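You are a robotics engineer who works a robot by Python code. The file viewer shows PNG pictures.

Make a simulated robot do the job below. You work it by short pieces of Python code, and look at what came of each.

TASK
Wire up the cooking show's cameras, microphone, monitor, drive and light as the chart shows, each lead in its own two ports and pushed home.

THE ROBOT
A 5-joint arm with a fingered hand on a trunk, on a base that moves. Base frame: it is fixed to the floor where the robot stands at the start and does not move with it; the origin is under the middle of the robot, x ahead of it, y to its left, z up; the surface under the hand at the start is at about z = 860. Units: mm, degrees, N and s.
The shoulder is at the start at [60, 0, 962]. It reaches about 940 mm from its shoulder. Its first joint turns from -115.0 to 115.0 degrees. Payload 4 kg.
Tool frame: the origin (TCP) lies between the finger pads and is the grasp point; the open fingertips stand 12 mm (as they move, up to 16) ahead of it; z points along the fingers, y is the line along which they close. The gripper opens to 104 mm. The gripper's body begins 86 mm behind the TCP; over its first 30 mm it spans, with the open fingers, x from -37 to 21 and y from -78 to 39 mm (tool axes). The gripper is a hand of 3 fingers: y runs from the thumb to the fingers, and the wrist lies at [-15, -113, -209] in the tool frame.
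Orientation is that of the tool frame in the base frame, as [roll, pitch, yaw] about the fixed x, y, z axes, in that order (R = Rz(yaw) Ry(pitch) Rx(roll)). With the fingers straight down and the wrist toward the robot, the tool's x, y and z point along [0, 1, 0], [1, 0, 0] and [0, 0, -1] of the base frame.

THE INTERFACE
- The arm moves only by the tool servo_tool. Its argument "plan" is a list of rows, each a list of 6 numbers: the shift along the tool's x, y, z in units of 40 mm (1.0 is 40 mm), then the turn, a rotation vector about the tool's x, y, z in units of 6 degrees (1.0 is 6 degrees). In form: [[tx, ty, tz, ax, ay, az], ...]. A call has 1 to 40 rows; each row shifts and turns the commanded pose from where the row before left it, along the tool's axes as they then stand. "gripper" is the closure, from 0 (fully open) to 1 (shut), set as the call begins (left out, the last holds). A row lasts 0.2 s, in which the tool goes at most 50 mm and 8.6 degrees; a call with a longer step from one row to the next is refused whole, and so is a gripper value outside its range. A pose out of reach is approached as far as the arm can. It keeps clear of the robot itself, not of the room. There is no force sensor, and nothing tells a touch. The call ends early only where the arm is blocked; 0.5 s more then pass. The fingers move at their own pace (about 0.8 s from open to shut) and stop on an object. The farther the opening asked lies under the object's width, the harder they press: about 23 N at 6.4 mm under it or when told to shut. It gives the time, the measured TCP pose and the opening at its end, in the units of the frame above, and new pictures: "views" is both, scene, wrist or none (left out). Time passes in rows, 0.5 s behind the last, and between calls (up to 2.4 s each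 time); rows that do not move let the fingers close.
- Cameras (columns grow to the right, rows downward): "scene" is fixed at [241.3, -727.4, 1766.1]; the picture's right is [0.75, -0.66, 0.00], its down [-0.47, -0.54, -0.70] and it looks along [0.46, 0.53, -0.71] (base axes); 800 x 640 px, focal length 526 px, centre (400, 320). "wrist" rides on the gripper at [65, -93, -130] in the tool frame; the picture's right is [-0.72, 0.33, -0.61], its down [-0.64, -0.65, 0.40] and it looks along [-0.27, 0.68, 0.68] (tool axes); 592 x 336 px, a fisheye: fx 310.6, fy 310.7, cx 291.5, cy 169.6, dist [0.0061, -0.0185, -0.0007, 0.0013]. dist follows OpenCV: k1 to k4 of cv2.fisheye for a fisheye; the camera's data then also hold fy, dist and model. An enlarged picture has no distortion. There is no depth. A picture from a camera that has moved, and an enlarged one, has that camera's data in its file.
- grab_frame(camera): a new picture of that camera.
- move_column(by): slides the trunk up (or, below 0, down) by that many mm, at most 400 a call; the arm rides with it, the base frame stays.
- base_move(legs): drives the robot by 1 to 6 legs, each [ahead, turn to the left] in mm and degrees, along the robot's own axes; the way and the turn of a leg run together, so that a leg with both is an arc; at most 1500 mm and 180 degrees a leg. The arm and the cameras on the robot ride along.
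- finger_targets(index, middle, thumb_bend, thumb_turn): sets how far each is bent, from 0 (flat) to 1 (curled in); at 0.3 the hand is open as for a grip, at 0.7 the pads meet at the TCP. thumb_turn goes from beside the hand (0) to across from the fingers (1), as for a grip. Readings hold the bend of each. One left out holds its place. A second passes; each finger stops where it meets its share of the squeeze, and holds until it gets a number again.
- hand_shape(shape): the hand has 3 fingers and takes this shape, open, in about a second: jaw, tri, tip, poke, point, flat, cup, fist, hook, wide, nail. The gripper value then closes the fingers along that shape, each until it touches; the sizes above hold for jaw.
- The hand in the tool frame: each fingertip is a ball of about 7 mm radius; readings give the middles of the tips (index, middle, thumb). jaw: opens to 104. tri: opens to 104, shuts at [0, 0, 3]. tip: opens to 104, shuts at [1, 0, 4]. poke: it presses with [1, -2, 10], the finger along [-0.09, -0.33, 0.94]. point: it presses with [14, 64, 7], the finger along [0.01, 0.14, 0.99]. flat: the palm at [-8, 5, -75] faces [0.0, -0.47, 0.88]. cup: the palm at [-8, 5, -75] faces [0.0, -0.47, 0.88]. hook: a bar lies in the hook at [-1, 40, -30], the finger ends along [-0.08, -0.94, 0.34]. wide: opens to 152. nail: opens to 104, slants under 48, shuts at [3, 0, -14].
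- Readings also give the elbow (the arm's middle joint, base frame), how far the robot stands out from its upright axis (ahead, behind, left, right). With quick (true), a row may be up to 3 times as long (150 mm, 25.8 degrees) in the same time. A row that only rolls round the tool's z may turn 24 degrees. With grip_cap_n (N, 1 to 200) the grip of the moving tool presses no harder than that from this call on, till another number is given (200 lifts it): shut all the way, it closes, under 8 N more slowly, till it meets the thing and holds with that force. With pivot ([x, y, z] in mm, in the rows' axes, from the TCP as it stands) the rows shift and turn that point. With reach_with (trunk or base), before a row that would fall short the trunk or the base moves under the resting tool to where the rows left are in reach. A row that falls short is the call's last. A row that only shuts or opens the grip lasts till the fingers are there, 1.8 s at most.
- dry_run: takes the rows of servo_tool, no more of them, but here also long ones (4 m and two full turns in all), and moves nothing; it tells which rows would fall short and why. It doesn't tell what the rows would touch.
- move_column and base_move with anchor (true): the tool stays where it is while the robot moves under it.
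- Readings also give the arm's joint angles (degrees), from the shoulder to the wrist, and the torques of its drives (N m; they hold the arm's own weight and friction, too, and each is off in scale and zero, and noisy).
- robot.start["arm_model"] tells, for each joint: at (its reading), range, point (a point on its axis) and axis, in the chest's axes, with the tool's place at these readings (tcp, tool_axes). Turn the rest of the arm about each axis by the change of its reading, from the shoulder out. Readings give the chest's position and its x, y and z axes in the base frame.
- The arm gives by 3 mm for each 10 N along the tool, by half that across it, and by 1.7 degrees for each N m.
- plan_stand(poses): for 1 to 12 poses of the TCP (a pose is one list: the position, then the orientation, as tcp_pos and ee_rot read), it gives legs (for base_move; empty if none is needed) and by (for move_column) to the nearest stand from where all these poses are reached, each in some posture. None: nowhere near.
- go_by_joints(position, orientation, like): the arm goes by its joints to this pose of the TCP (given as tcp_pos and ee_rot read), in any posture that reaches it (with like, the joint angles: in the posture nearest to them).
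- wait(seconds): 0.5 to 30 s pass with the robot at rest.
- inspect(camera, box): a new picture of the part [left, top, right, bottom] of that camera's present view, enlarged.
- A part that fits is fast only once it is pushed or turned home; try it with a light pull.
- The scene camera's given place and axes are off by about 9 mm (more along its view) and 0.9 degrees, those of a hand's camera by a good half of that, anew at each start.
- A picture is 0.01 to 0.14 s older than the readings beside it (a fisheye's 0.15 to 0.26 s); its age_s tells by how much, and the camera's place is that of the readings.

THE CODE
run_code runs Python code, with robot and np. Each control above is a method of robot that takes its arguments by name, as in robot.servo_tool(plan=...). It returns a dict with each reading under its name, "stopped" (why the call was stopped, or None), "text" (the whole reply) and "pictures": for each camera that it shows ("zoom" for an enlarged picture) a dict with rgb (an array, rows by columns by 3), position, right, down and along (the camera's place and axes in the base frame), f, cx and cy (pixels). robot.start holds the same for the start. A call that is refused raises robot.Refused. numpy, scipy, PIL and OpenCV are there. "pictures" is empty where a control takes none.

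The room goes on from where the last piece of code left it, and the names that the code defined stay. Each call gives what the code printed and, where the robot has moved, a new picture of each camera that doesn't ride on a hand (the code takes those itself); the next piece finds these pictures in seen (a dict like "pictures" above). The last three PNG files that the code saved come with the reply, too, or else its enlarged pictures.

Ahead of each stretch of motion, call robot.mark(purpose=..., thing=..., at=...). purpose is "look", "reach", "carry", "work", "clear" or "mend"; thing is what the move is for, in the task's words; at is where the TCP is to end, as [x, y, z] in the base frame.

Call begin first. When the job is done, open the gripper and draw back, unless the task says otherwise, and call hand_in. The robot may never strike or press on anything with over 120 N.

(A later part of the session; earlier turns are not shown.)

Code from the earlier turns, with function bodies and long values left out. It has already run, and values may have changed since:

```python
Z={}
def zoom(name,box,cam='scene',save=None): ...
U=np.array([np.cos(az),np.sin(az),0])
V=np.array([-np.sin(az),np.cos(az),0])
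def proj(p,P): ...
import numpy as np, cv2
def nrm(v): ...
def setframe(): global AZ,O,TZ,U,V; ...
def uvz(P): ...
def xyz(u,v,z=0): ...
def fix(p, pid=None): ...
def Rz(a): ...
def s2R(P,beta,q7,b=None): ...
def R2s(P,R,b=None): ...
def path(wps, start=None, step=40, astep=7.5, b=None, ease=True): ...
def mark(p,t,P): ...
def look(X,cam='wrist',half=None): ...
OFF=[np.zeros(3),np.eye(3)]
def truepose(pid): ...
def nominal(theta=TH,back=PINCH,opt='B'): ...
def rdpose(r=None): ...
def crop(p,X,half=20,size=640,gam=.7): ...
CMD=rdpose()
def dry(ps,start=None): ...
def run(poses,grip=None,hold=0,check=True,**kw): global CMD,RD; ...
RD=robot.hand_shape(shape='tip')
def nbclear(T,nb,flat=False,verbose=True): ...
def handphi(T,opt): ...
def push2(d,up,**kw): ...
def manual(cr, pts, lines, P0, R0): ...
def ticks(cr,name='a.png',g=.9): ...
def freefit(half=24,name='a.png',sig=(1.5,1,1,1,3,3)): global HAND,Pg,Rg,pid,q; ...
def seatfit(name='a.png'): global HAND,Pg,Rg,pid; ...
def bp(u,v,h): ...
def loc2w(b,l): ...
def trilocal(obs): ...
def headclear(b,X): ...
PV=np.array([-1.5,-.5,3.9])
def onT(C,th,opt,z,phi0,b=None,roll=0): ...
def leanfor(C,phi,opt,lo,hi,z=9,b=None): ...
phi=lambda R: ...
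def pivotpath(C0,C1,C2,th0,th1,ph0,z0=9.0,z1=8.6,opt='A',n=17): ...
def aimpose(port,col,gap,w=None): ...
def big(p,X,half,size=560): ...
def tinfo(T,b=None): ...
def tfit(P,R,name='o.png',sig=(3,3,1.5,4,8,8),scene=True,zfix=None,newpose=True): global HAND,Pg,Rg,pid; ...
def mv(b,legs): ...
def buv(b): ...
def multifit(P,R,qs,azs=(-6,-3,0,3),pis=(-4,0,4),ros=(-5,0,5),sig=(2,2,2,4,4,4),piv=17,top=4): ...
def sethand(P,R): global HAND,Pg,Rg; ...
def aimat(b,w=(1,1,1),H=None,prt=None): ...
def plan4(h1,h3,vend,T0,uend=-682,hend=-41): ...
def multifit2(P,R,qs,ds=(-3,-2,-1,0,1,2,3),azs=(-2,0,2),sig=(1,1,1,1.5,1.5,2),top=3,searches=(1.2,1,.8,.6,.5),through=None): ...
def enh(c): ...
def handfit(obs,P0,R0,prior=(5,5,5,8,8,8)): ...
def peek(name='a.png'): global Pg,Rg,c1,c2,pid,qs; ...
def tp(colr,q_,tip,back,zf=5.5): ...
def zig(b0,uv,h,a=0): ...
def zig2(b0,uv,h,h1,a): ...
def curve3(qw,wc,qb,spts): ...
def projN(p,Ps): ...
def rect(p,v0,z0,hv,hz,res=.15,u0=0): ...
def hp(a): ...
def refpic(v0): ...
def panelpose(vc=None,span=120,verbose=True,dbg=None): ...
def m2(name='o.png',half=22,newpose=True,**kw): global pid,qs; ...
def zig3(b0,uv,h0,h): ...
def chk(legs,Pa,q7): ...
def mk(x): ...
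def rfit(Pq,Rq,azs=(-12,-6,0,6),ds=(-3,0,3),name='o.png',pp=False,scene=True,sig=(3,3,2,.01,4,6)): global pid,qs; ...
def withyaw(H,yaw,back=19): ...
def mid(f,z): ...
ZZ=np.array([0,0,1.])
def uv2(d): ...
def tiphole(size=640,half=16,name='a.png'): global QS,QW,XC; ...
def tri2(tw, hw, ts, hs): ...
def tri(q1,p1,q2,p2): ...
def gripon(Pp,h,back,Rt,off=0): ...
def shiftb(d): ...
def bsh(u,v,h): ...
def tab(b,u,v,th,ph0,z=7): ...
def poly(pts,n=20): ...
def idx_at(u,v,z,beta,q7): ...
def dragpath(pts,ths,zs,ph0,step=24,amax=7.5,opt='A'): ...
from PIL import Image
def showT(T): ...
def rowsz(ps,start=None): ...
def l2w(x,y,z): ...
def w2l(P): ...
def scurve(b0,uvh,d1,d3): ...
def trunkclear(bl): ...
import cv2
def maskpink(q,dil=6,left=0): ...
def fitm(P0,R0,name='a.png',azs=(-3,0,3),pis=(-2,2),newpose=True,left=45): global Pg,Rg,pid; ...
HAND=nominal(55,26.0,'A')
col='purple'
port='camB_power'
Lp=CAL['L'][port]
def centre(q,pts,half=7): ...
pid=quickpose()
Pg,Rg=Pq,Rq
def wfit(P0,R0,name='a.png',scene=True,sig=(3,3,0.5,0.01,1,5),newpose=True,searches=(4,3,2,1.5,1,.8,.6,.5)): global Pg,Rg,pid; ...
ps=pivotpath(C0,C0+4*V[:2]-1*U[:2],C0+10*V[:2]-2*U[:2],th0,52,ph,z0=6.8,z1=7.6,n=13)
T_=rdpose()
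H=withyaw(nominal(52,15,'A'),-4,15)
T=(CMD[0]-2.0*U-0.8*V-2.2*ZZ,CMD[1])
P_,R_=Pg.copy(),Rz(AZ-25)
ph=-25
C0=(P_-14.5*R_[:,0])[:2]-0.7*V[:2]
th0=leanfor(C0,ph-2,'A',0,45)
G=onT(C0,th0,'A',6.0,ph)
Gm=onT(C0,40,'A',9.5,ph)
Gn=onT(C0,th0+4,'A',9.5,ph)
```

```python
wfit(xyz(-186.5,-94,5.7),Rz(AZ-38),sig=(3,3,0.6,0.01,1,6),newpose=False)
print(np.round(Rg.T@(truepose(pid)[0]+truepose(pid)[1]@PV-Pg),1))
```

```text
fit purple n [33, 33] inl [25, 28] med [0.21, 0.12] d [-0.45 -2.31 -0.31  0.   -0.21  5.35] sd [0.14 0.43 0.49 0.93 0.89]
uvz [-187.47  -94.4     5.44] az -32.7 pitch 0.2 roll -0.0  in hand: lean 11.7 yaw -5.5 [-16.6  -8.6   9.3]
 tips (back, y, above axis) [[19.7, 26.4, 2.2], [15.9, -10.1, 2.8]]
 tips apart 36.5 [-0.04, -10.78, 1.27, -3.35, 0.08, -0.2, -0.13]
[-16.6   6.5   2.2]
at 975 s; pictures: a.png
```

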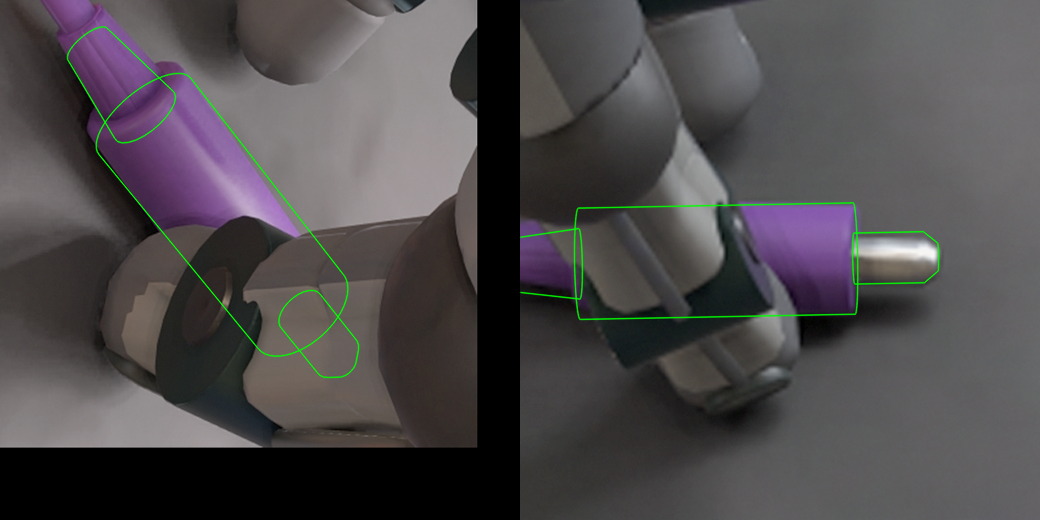

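```python
T=(CMD[0]-3.5*Rg[:,1]+1.5*Rg[:,0]+0.5*ZZ,CMD[1])
run([T]*3,grip=0.905,grip_cap_n=8,hold=0)
print(RD['fingertips'],RD['joint torques'])
C0=(CMD[0]+CMD[1]@PV)[:2]; ph=handphi(CMD,'A')
ps=pivotpath(C0,C0+4*V[:2]+2*U[:2],C0+12*V[:2]+5*U[:2],th0,54,ph,z0=6.2,z1=6.0,n=10)
print(rowsz(ps)[0].max(),tinfo(ps[-1]),handphi(ps[-1],'A'),dry(ps))
mark('work','purple lead, first plug (turn it toward its port)',ps[-1][0])
run(ps,hold=1)
T_=rdpose(); H=withyaw(nominal(54,17,'A'),-12,17)
wfit(T_[0]+T_[1]@H[0],T_[1]@H[1],sig=(3,3,1.5,0.01,4,8))
print(RD['fingertips'])
```

```text
t 976.5 tcp uvz [-199.63  -82.03   12.15] err [0.09 1.29 2.14] [ 0.15 -0.21 -0.11] late [ 0.51  1.48 -0.49] w 12.9 
[[0.8, 10.2, 3.2], [-9.1, -3.1, -51.1], [-0.1, -11.5, 1.5]] [-0.38, -12.22, 1.27, -3.34, 0.06, -0.4, -0.11]
6.6 tcp [-197.  -73.    7.] D 388 ok True q [-23.  37. 125. -43. -66.] beta 62 cam [-326. -185.   32.] 7.670234254646857 every row is in reach
t 979.2 tcp uvz [-196.57  -74.53    8.14] err [ 0.4  -1.68  1.07] [-0.11 -0.22 -0.05] late [-0.48  0.19 -1.49] w 10.3 
 pose 294 0 ports, dp [0. 0. 0. 0. 0. 0.] max res 0.0
 fit purple n [47, 44] inl [46, 40] med [0.04, 0.04] d [0.87 1.32 0.22 0.   0.55 4.36] sd [0.15 0.09 0.07 0.41 0.5 ]
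uvz [-175.54  -73.84    3.97] az -0.0 pitch -0.3 roll -0.1  in hand: lean 54.6 yaw -7.6 [-8.9 -2.1 19.4]
 tips (back, y, above axis) [[20.3, 12.3, 1.5], [17.0, -8.9, 4.0]]
 tips apart 21.2 [-0.15, -10.96, 1.31, -2.58, 0.07, -0.29, -0.03]
[[0.8, 10.2, 3.2], [-7.9, -2.9, -56.9], [-1.5, -11.0, 2.2]]
at 979 s; pictures: scene, a.png
```

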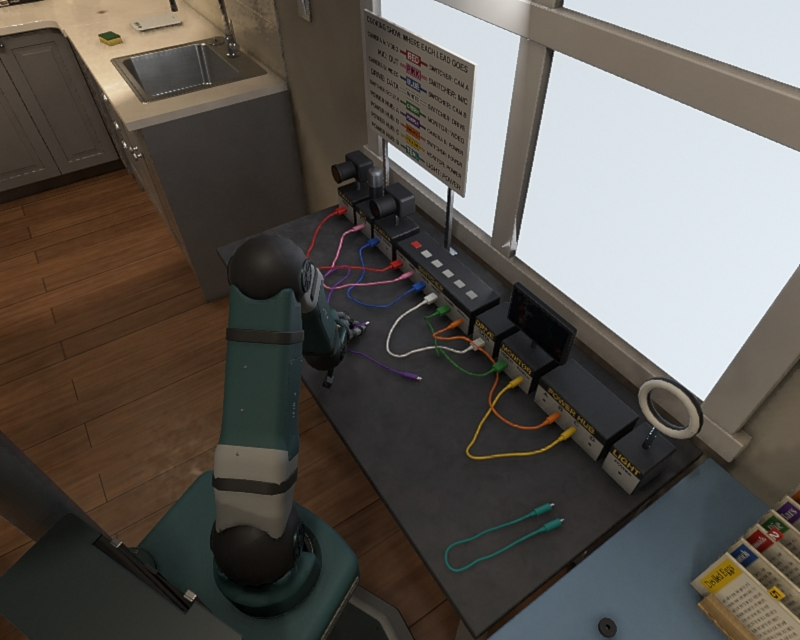

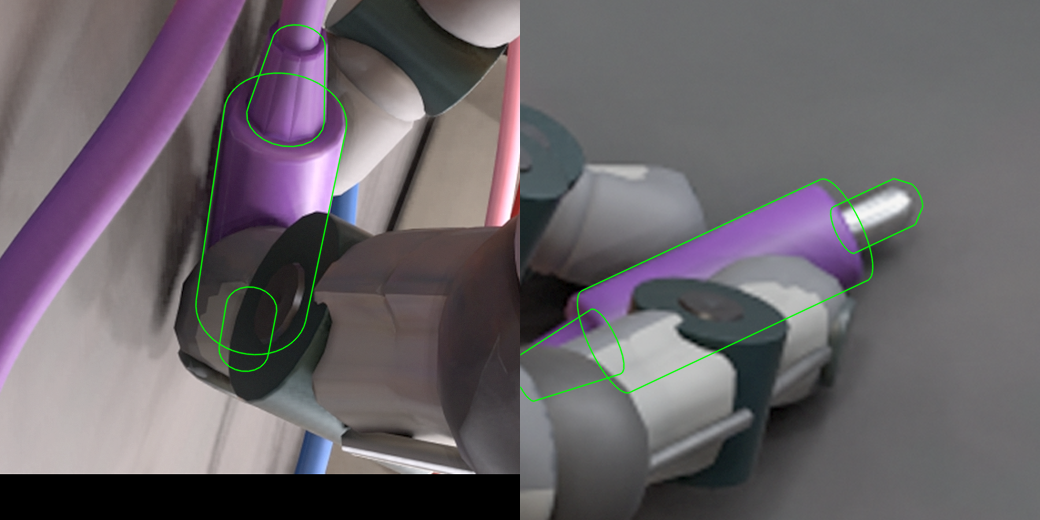

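```python
mark('carry','purple lead, plug to camera B power',Lp)
be,q7_,_,_=R2s(*CMD)
Pm=CMD[0]+22*ZZ+8*V
run([(CMD[0]+k*ZZ,CMD[1]) for k in (3,9)]+path([(Pm,s2R(Pm,be,q7_))],start=(CMD[0]+9*ZZ,CMD[1]),step=12),hold=1)
T_=rdpose()
wfit(T_[0]+T_[1]@HAND[0],T_[1]@HAND[1],sig=(3,3,2,0.01,6,6))
print(RD['fingertips'])
```

```text
t 980.7 tcp uvz [-197.23  -66.01   29.05] err [-0.26 -1.16 -0.03] [-0.1  -0.03 -0.06] late [-0.72 -0.83 -2.79] w 6.6 
 pose 295 0 ports, dp [0. 0. 0. 0. 0. 0.] max res 0.0
 fit purple n [49, 52] inl [49, 52] med [0.03, 0.03] d [ 0.38  0.33 -1.86  0.   -4.53 -4.43] sd [0.08 0.08 0.06 0.42 0.48]
uvz [-175.93  -65.99   24.13] az -4.0 pitch 4.0 roll 0.0  in hand: lean 49.9 yaw -12.0 [-8.4 -3.  20. ]
 tips (back, y, above axis) [[21.1, 14.4, 2.3], [16.4, -9.0, 4.9]]
 tips apart 23.4 [-0.39, -11.65, 1.21, -3.02, 0.06, -0.68, -0.09]
[[1.8, 11.4, 4.3], [-9.6, -4.9, -50.2], [-0.1, -12.0, 2.5]]
at 981 s; pictures: scene, a.png
```

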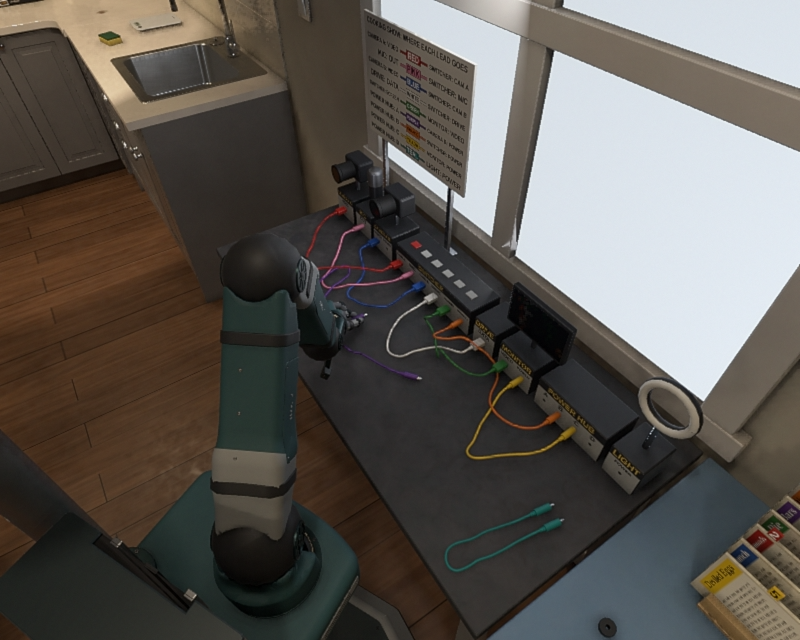

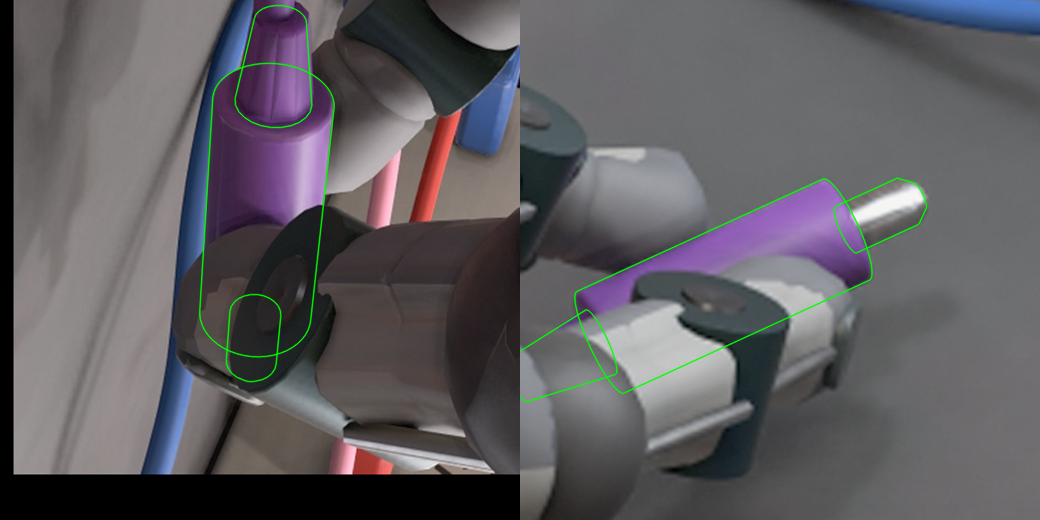

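```python
wfit(Pg,Rg,sig=(2,2,2,0.01,4,4),searches=(2,1.5,1,.8,.6,.5))
r_=robot.grab_frame(camera='wrist'); print(r_['text'])
```

```text
pose 296 0 ports, dp [0. 0. 0. 0. 0. 0.] max res 0.0
 fit purple n [50, 52] inl [50, 52] med [0.03, 0.03] d [ 0.    0.01 -0.01  0.   -0.   -0.03] sd [0.08 0.08 0.07 0.41 0.48]
uvz [-175.93  -65.98   24.12] az -4.0 pitch 4.0 roll 0.0  in hand: lean 49.9 yaw -12.1 [-8.4 -3.  20. ]
 tips (back, y, above axis) [[21.2, 14.4, 2.3], [16.4, -9.0, 4.9]]
 tips apart 23.4 [-0.39, -11.65, 1.21, -3.02, 0.06, -0.68, -0.09]
taken
at 981 s; pictures: a.png
```

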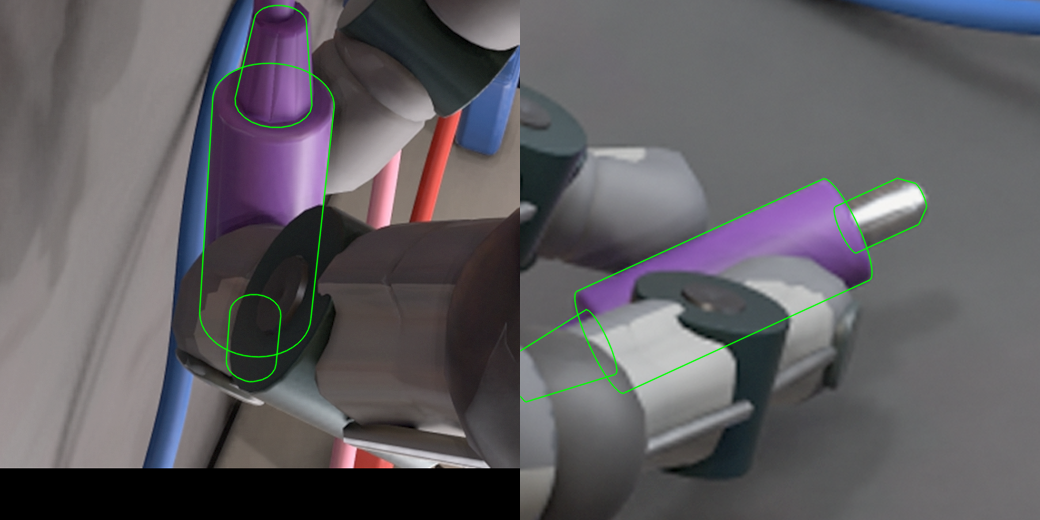

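```python
OFF[0]*=0;OFF[1]=np.eye(3)
wr=(1,0.15,0.15)
T=aimpose(port,col,11,wr); print(tinfo(T),nbclear(T,'camB_video',flat=True))
be,q7_,_,_=R2s(*T); be0,q70,_,_=R2s(*CMD)
P1_=xyz(-170,-10,62); P2_=xyz(-110,70,66); P3_=T[0]-18*U-4*V+14*ZZ
ps=path([(P1_,s2R(P1_,be0-5,q70-3)),(P2_,s2R(P2_,(be+be0)/2-2,(q7_+q70)/2)),(P3_,s2R(P3_,be,q7_)),T],step=24); print(len(ps),dry(ps))
run(ps,hold=3)
m2('a.png'); print(RD['fingertips'])
```

```text
aim uvz [-20.01 106.76  31.23] az -0.7 pitch 0.4 roll -13.2 651
tcp [-41. 107.  38.] D 651 ok True q [-23.  63.  55.  14. -73.] beta 49 cam [-161.   -2.   97.] {'body': (np.float64(17.6), 'idx1'), 'boot': (np.float64(17.6), 'idx2'), 'cord': (np.float64(13.9), 'idx3'), 'table': (np.float64(25.0), 'idx1')}
12 every row is in reach
t 984.0 tcp uvz [-41.17 106.17  37.51] err [-0.26 -0.81 -0.17] [ 0.27  0.13 -0.19] late [-0.4  -1.68 -0.73] w 8.4 
 panel pose 297 4 patches, dp [-0.84 -0.41  1.39] [-0.   -0.    0.01] rms 0.29 | ports: pose 297 1 ports, dp [ 0.22  0.16  0.85 -0.   -0.01  0.  ] max res 0.0
   n [0, 0] inl [0, 0] med [None, None] uvz [-23.37 102.85  33.38] az -2.9 pitch 0.3 roll -12.9
   n [0, 0] inl [0, 0] med [None, None] uvz [-23.34 103.72  33.38] az -0.9 pitch 0.3 roll -12.9
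uvz [-23.37 102.85  33.38] az -2.9 pitch 0.3 roll -12.9  in hand: lean 50.4 yaw -14.0 [-6.9 -5.3 17.6]
 tips (back, y, above axis) [[19.4, 16.7, 1.8], [13.2, -8.1, 3.7]]
TIP [-14.37  -4.25   2.12] [-0.53, -19.24, 1.06, -5.14, 0.06, -0.59, -0.1]
[[1.8, 11.4, 4.3], [-9.6, -2.4, -46.9], [0.2, -13.4, 3.2]]
at 984 s; pictures: scene, a.png
```

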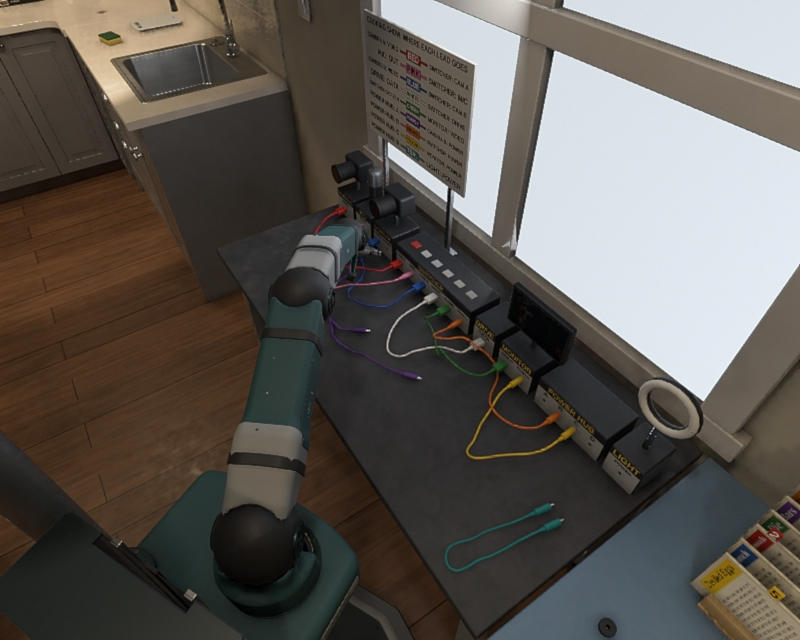

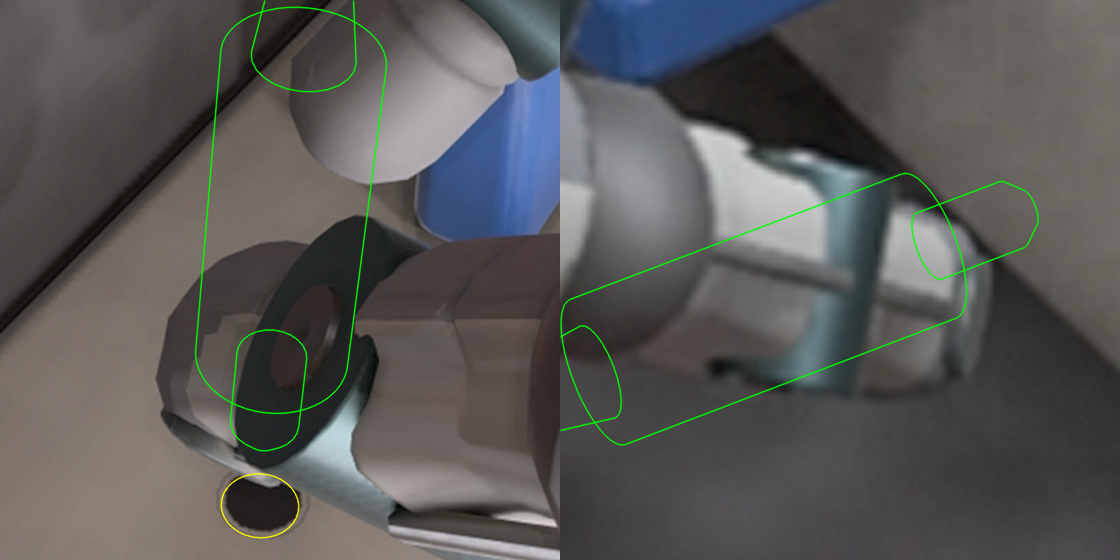

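```python
zoom('pu',[310,290,430,390]); Image.fromarray(Z['pu']['rgb']).save('/tmp/b.png')
r2=robot.grab_frame(camera='wrist')
Image.fromarray(r2['pictures']['wrist']['rgb']).resize((1184,672)).save('/tmp/w.png')
```

```text
at 984 s; pictures: pu.png, b.png, w.png
```

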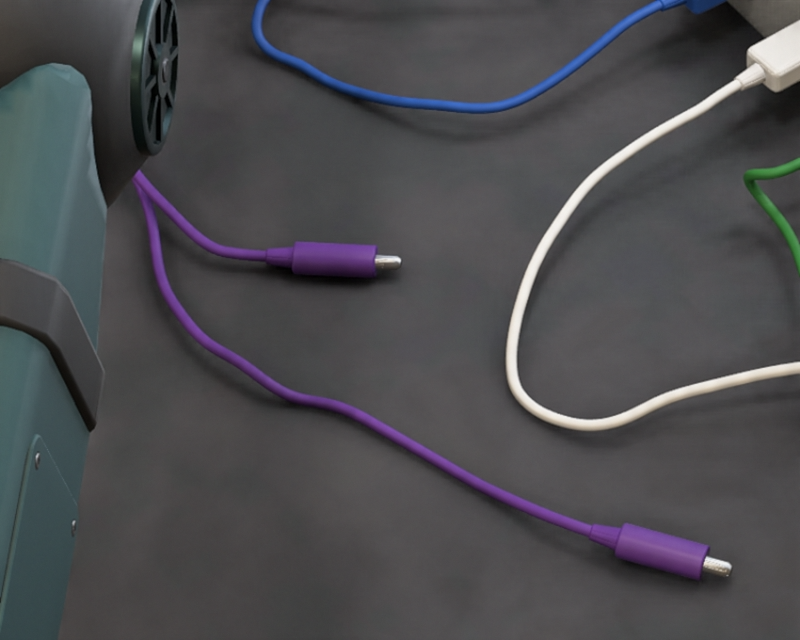

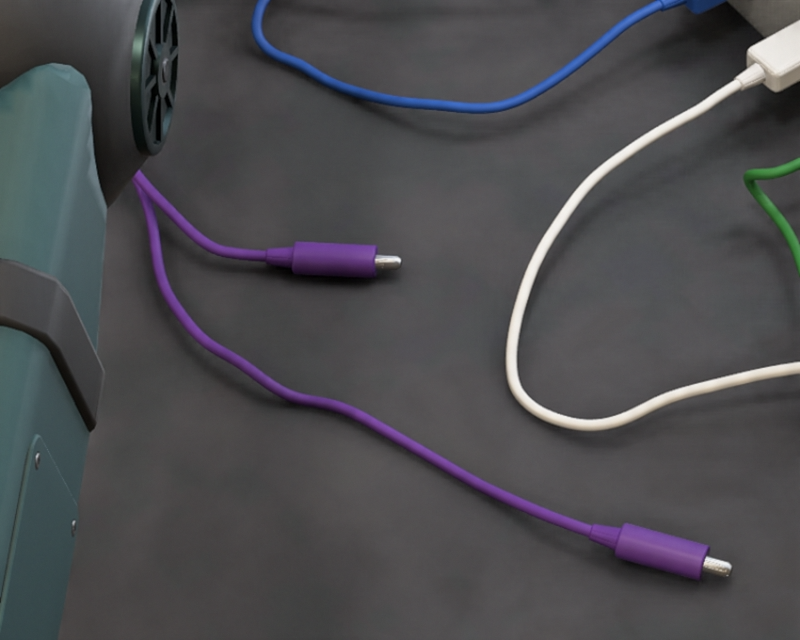

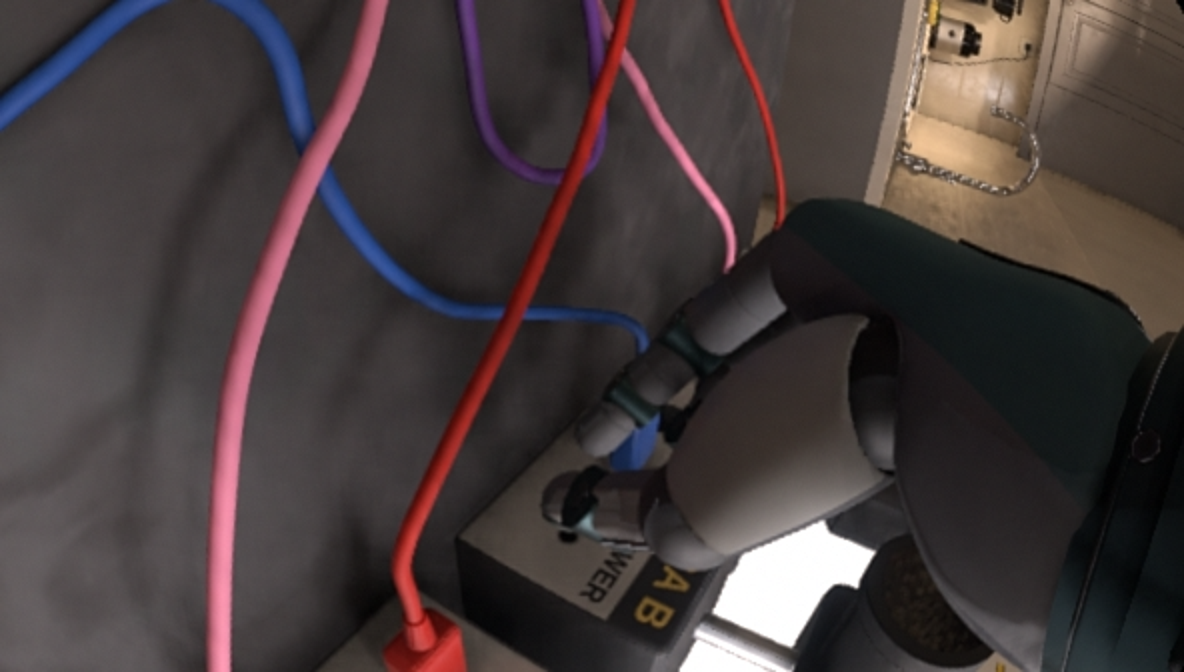

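```python
qs=fix(Z['pu'])
PA,RA,oa=tp('purple',qs,(400,262),(293,258),zf=5.9)
ph=phi(RA); C0=(PA-15*RA[:,0])[:2]-1.0*V[:2]
th0=leanfor(C0,ph-1,'A',-25,30); G=onT(C0,th0,'A',7.5,ph); print(th0,tinfo(G))
mark('mend','purple lead, pick the slipped plug up again',G[0])
be,q7_,_,_=R2s(*CMD)
Pm=CMD[0]-20*U-5*V+30*ZZ; Pn=xyz(-125,25,82)
Ga=(G[0]+18*ZZ,G[1])
ps=path([(Pm,s2R(Pm,be,q7_+3)),(Pn,s2R(Pn,be-4,q7_+32)),Ga,G],step=30,astep=8); print(len(ps),dry(ps))
run(ps,grip=0.78,hold=2)
wfit(PA,RA,sig=(2,2,0.3,0.01,1,4))
```

```text
purple uvz [-187.58  -95.4     6.17] az -38.5 pitch 0.9 roll 0.0
3.304687688113518 tcp [-200.  -86.   11.] D 451 ok True q [-19.  32. 112.  -1.  -5.] beta 37 cam [-315. -113.  138.]
12 every row is in reach
t 986.8 tcp uvz [-200.62  -83.19   12.51] err [-0.29  2.4   1.2 ] [ 0.28 -0.12 -0.05] late [-0.24  0.67 -0.93] w 20.0 
 pose 298 1 ports, dp [ 0.68 -1.16  0.4   0.02 -0.02 -0.1 ] max res 0.1
 fit purple n [65, 43] inl [62, 43] med [0.06, 0.07] d [-0.05 -0.3   0.13  0.   -0.73 -0.42] sd [0.1  0.17 0.21 0.86 0.73]
uvz [-187.88  -95.69    6.48] az -38.9 pitch 1.7 roll 0.0  in hand: lean 1.6 yaw 0.7 [-16.1  -1.3   7.3]
 tips (back, y, above axis) [[15.4, 19.1, 3.1], [16.4, -17.9, 4.1]]
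 tips apart 37.0 [-0.11, -12.73, 1.24, -4.22, 0.04, -0.4, -0.13]
at 987 s; pictures: scene, a.png
```

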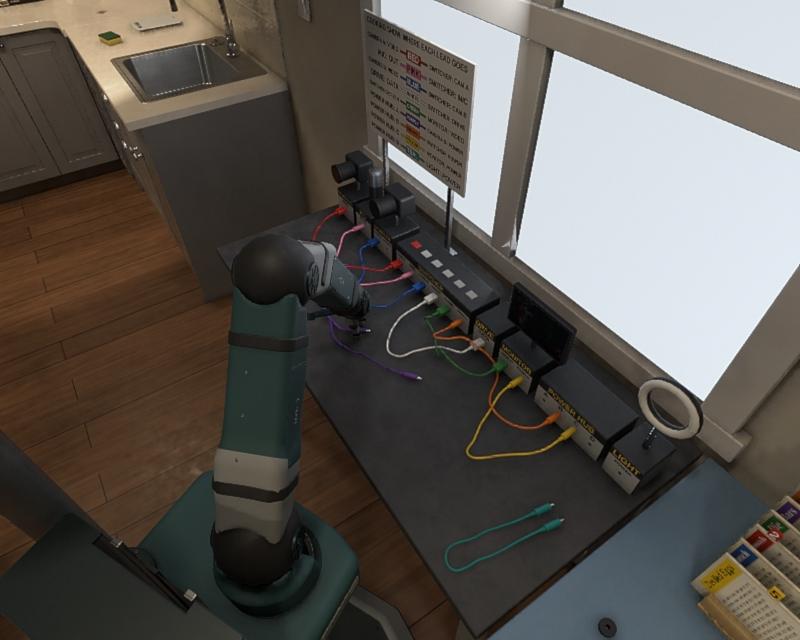

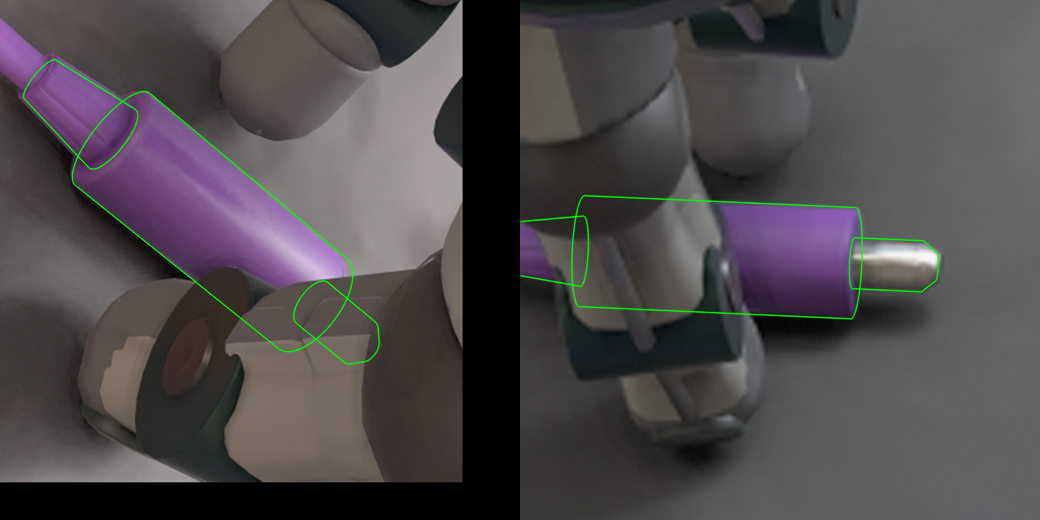

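```python
C0=(CMD[0]+CMD[1]@PV)[:2]+(1.0*Rg[:,0]-0.6*Rg[:,1])[:2]; ph=handphi(CMD,'A')
T=onT(C0,th0,'A',5.0,ph)
run([T]*3,grip=0.897,grip_cap_n=10,hold=0)
print(RD['fingertips'],RD['joint torques'])
ps=pivotpath(C0,C0+2*V[:2]+1*U[:2],C0+6*V[:2]+4*U[:2],th0,54,ph,z0=4.6,z1=3.6,n=12)
print(rowsz(ps)[0].max(),tinfo(ps[-1]),handphi(ps[-1],'A'),dry(ps))
mark('work','purple lead, first plug (turn it toward its port)',ps[-1][0])
run(ps,hold=1)
T_=rdpose(); H=withyaw(nominal(54,17,'A'),-12,17)
wfit(T_[0]+T_[1]@H[0],T_[1]@H[1],sig=(3,3,1.5,0.01,4,8))
def hh(): 
    d=HAND[1][:,0]; n=nrm(np.cross(d,[0,1,0])); n=n*np.sign(n[0]); return float((HAND[0]-np.array([0.7,0,3.4]))@n)
print(RD['fingertips'],'h %.2f'%hh())
```

```text
t 987.9 tcp uvz [-201.05  -84.54   11.58] err [-1.12  2.14  2.78] [ 0.23 -0.17  0.13] late [-0.94  0.49  0.25] w 13.8 
[[1.1, 9.5, 4.2], [-7.7, -2.9, -51.7], [-0.4, -10.9, 2.3]] [-0.62, -11.58, 1.28, -3.19, 0.07, -0.2, -0.09]
7.3 tcp [-199.  -82.    5.] D 380 ok True q [-23.  36. 126. -45. -66.] beta 62 cam [-329. -193.   30.] 7.1729222998689295 every row is in reach
t 991.0 tcp uvz [-199.2   -82.52    8.36] err [-0.21 -0.35  3.68] [ 0.38  0.01 -0.23] late [-0.42  0.59 -1.37] w 13.0 
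 pose 299 0 ports, dp [0. 0. 0. 0. 0. 0.] max res 0.0
 fit purple n [39, 47] inl [35, 46] med [0.04, 0.04] d [-0.84  0.38  0.87  0.   -0.35  0.65] sd [0.12 0.09 0.08 0.47 0.53]
uvz [-180.    -83.81    4.98] az -4.4 pitch 0.3 roll 0.4  in hand: lean 53.6 yaw -11.4 [-8.4 -3.6 17.3]
 tips (back, y, above axis) [[18.4, 13.1, 0.1], [13.8, -7.4, 3.8]]
 tips apart 20.5 [0.7, -8.72, 1.21, -1.58, 0.06, 0.38, -0.03]
[[1.1, 9.5, 4.2], [-7.8, -2.1, -57.2], [-2.2, -11.0, 2.5]] h 0.91
at 991 s; pictures: scene, a.png
```

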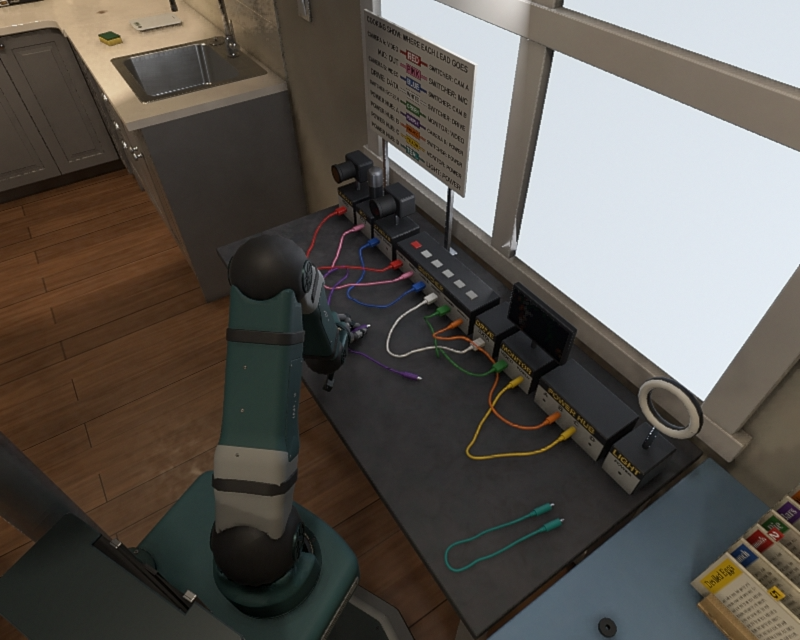

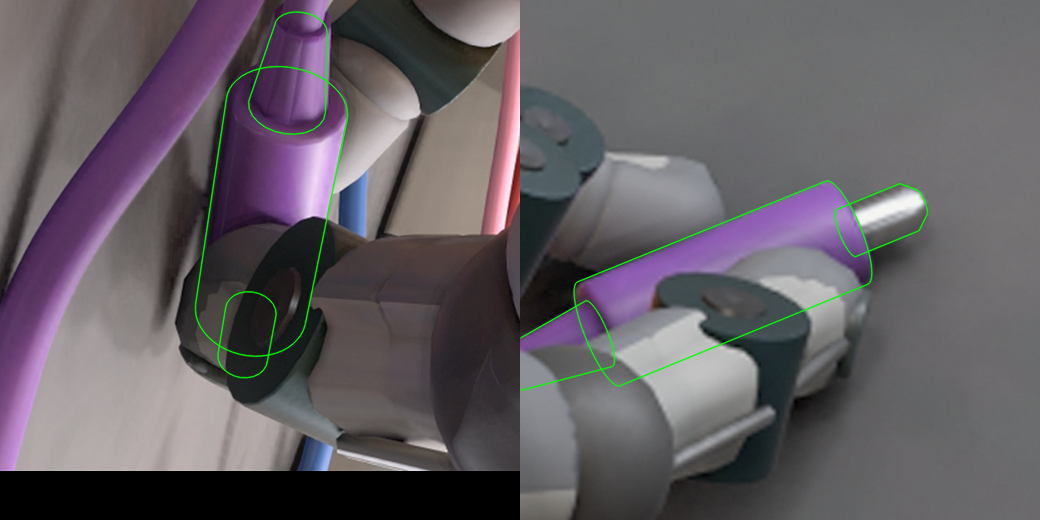

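```python
def tipsov(name='a.png',half=17):
    Tt=truepose(pid); ft=np.array(RD['fingertips']); ims=[]
    X=Pg-16*Rg[:,0]
    for q_ in (fix(look(X,'wrist',half=40),pid),fix(look(X,'scene',half=9))):
        c=crop(q_,X,half=half+4,size=640,gam=0.6); im=np.ascontiguousarray(c['rgb']).copy()
        for k,cl in ((0,(0,255,255)),(2,(255,255,0))):
            B=Tt[0]+Tt[1]@ft[k]; p=np.array(proj(c,B)[:2]); r=np.linalg.norm(np.array(proj(c,B+7*np.array(c['right']))[:2])-p)
            cv2.circle(im,(int(p[0]),int(p[1])),int(r),cl,1); cv2.circle(im,(int(p[0]),int(p[1])),2,cl,-1)
        ims.append(im)
    Image.fromarray(np.hstack(ims)).save('/tmp/'+name)
tipsov()
print(uvz(truepose(pid)[0]),[np.round(uvz(truepose(pid)[0]+truepose(pid)[1]@np.array(f_)),1) for f_ in RD['fingertips']],RD['bend'])
```

```text
[-199.2   -82.52    8.36] [array([-197.6,  -72.7,    5.1]), array([-240.3,  -89.9,   48.3]), array([-194.6,  -93. ,    8.6])] [0.68, 1.0, 0.65, 1.0]
at 991 s; pictures: a.png
```

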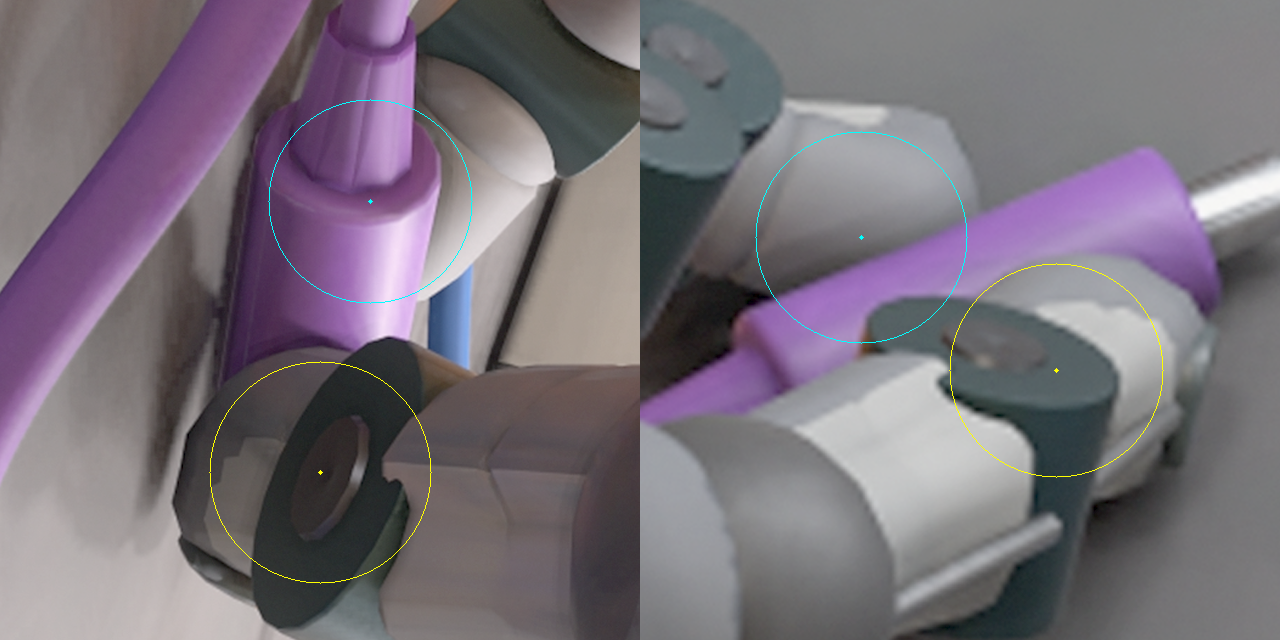

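```python
C0=(CMD[0]+CMD[1]@PV)[:2]; ph=handphi(CMD,'A')
ps=[onT(C0,th,'A',3.8,ph) for th in (52,50,48,48)]
run(ps,hold=0); print(RD['fingertips'],RD['joint torques'])
mark('carry','purple lead, plug to camera B power',Lp)
run([(CMD[0]+k*ZZ,CMD[1]) for k in (2.5,4.5,6.5,10,14)],grip=0.935,grip_cap_n=6,hold=1)
T_=rdpose()
wfit(T_[0]+T_[1]@HAND[0],Rz(AZ-8),sig=(3,3,2,0.01,6,6))
print(RD['fingertips'],'h %.2f'%hh())
```

```text
t 992.1 tcp uvz [-199.58  -81.79    8.71] err [-0.73  0.18  3.42] [ 0.14 -0.22  0.1 ] late [-1.63  0.79 -1.22] w 13.2 
[[1.1, 9.5, 4.2], [-8.1, -2.1, -59.4], [-2.2, -11.0, 2.5]] [-0.59, -9.19, 1.24, -1.81, 0.05, 0.11, 0.01]
t 993.5 tcp uvz [-200.07  -81.66   19.71] err [-1.22  0.31  0.41] [-0.01 -0.07  0.13] late [-2.15  1.83 -1.13] w 11.6 
 pose 300 0 ports, dp [0. 0. 0. 0. 0. 0.] max res 0.0
 fit purple n [40, 49] inl [39, 49] med [0.05, 0.03] d [ 1.14  0.05 -0.88  0.   -0.83  0.52] sd [0.1  0.11 0.1  0.61 0.67]
uvz [-180.24  -83.76   13.74] az -7.5 pitch 0.8 roll -0.0  in hand: lean 47.2 yaw -12.1 [-8.7 -3.7 18.6]
 tips (back, y, above axis) [[20.1, 14.8, 3.1], [15.9, -9.1, 3.3]]
 tips apart 23.9 [-0.18, -11.48, 1.25, -3.27, 0.06, -0.65, -0.1]
[[0.9, 11.1, 3.7], [-8.9, -3.8, -53.6], [1.3, -12.8, 2.9]] h 3.44
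at 994 s; pictures: scene, a.png
```

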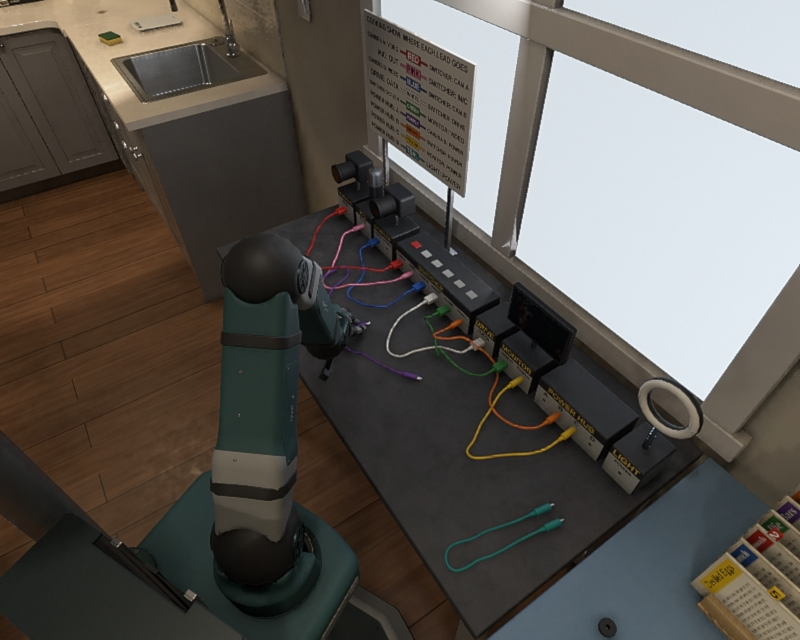

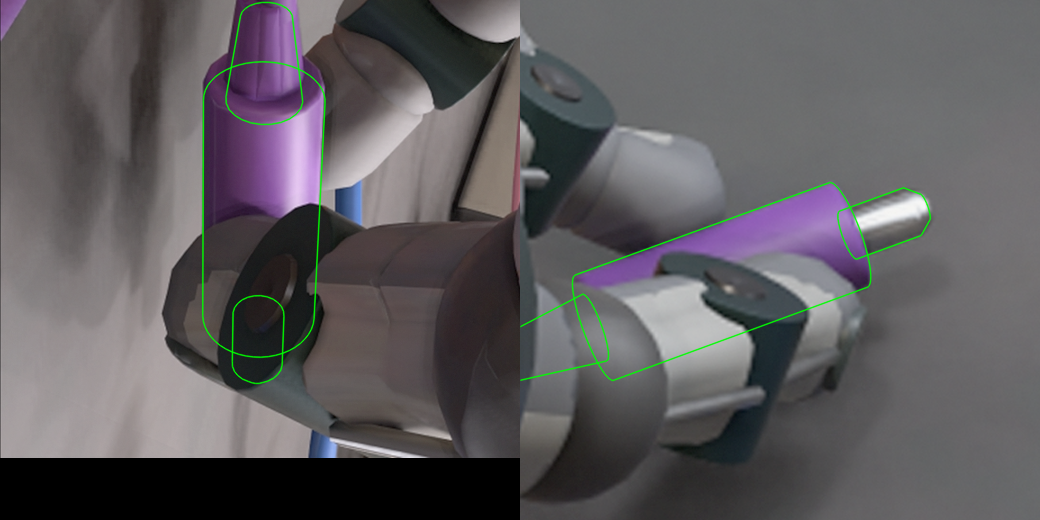

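```python
RD=robot.wait(seconds=2.5)
wfit(Pg,Rg,sig=(2,2,2,0.01,5,5),searches=(2.5,2,1.5,1,.8,.6,.5))
print(RD['fingertips'],'h %.2f'%hh())
tipsov('b.png')
```

```text
pose 301 0 ports, dp [0. 0. 0. 0. 0. 0.] max res 0.0
 fit purple n [40, 49] inl [38, 49] med [0.06, 0.03] d [ 0.25 -0.13 -0.05  0.   -0.77  0.32] sd [0.09 0.11 0.1  0.61 0.66]
uvz [-180.    -83.84   13.89] az -7.2 pitch 1.6 roll -0.0  in hand: lean 46.4 yaw -11.8 [-9.1 -3.8 18.4]
 tips (back, y, above axis) [[20.7, 15.2, 3.2], [16.1, -9.0, 3.1]]
 tips apart 24.2 [-0.33, -11.74, 1.31, -3.13, 0.06, -0.61, -0.09]
[[1.0, 11.4, 3.1], [-8.9, -3.8, -53.6], [1.3, -12.8, 2.9]] h 3.22
at 996 s; pictures: scene, a.png, b.png
```

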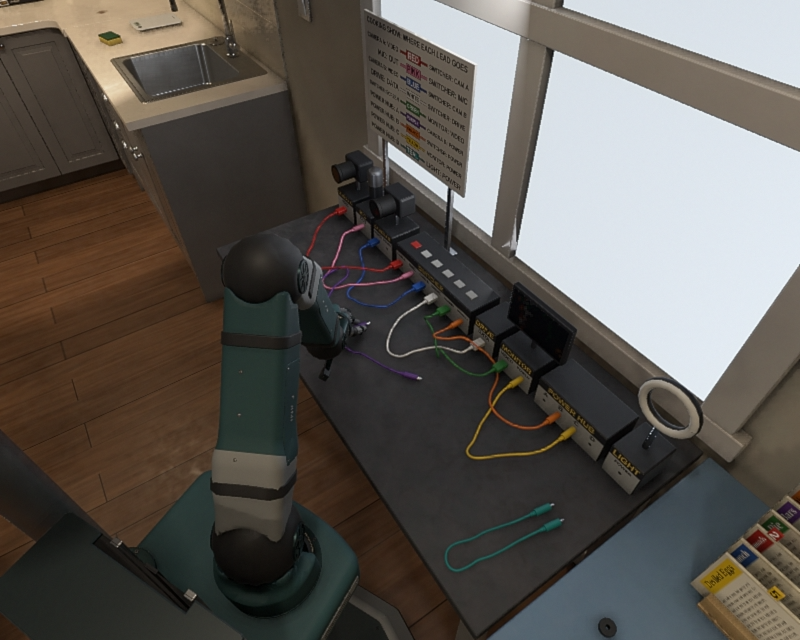

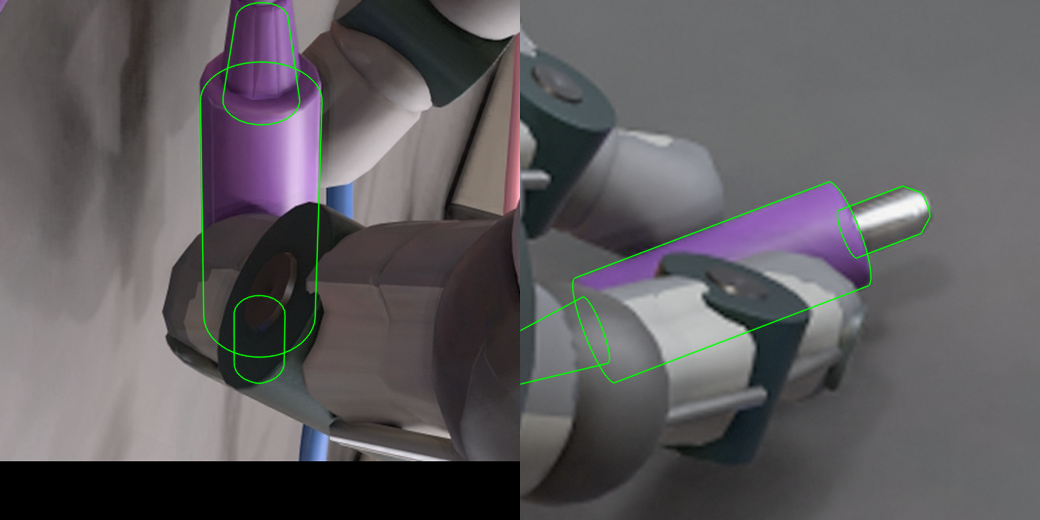

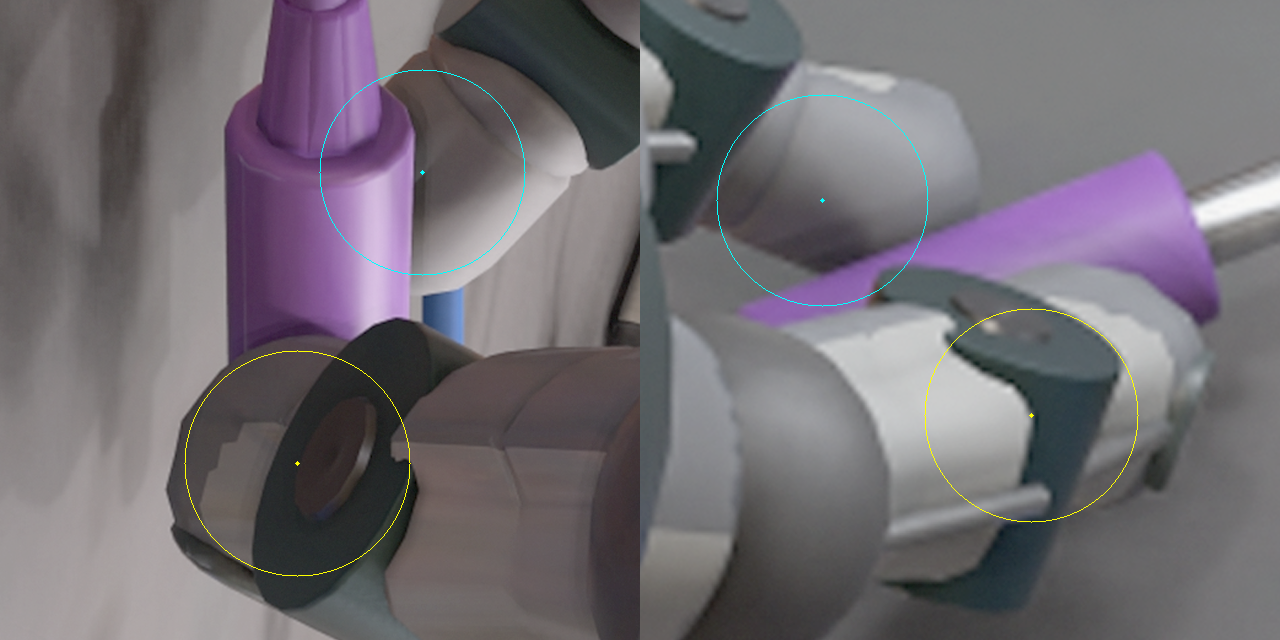

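```python
be0,q70,_,_=R2s(*CMD)
P1_=xyz(-192,-62,48)
ps=path([(P1_,s2R(P1_,be0,q70))],step=7); print(len(ps))
run(ps,hold=1,grip_cap_n=8)
T_=rdpose()
wfit(T_[0]+T_[1]@HAND[0],T_[1]@HAND[1],sig=(3,3,2,0.01,8,8))
print(RD['fingertips'],'h %.2f'%hh())
r2=robot.grab_frame(camera='wrist')
Image.fromarray(r2['pictures']['wrist']['rgb']).resize((1184,672)).save('/tmp/w.png')
zoom('rd',[280,215,400,335]); Image.fromarray(Z['rd']['rgb']).save('/tmp/b.png')
```

```text
7
t 997.8 tcp uvz [-191.74  -60.54   48.92] err [0.26 1.46 0.92] [ 0.17  0.07 -0.19] late [-2.37  1.75 -2.12] w 10.5 
 pose 302 1 ports, dp [ 0.68 -1.03  0.27  0.01 -0.02 -0.09] max res 0.1
 fit purple n [50, 32] inl [50, 32] med [0.03, 0.04] d [-0.   -0.63  0.08  0.   -1.19  4.03] sd [0.1  0.14 0.09 0.51 0.66]
uvz [-171.77  -62.12   43.73] az -2.7 pitch 2.6 roll 0.0  in hand: lean 45.3 yaw -7.6 [-8.7 -2.3 17.8]
 tips (back, y, above axis) [[18.9, 13.7, 3.4], [15.4, -9.8, 3.4]]
 tips apart 23.5 [-0.11, -12.47, 1.35, -3.71, 0.08, -0.66, -0.1]
[[1.0, 11.4, 3.1], [-9.7, -4.4, -54.8], [0.7, -12.1, 3.4]] h 3.44
at 998 s; pictures: scene, w.png, rd.png, b.png
```

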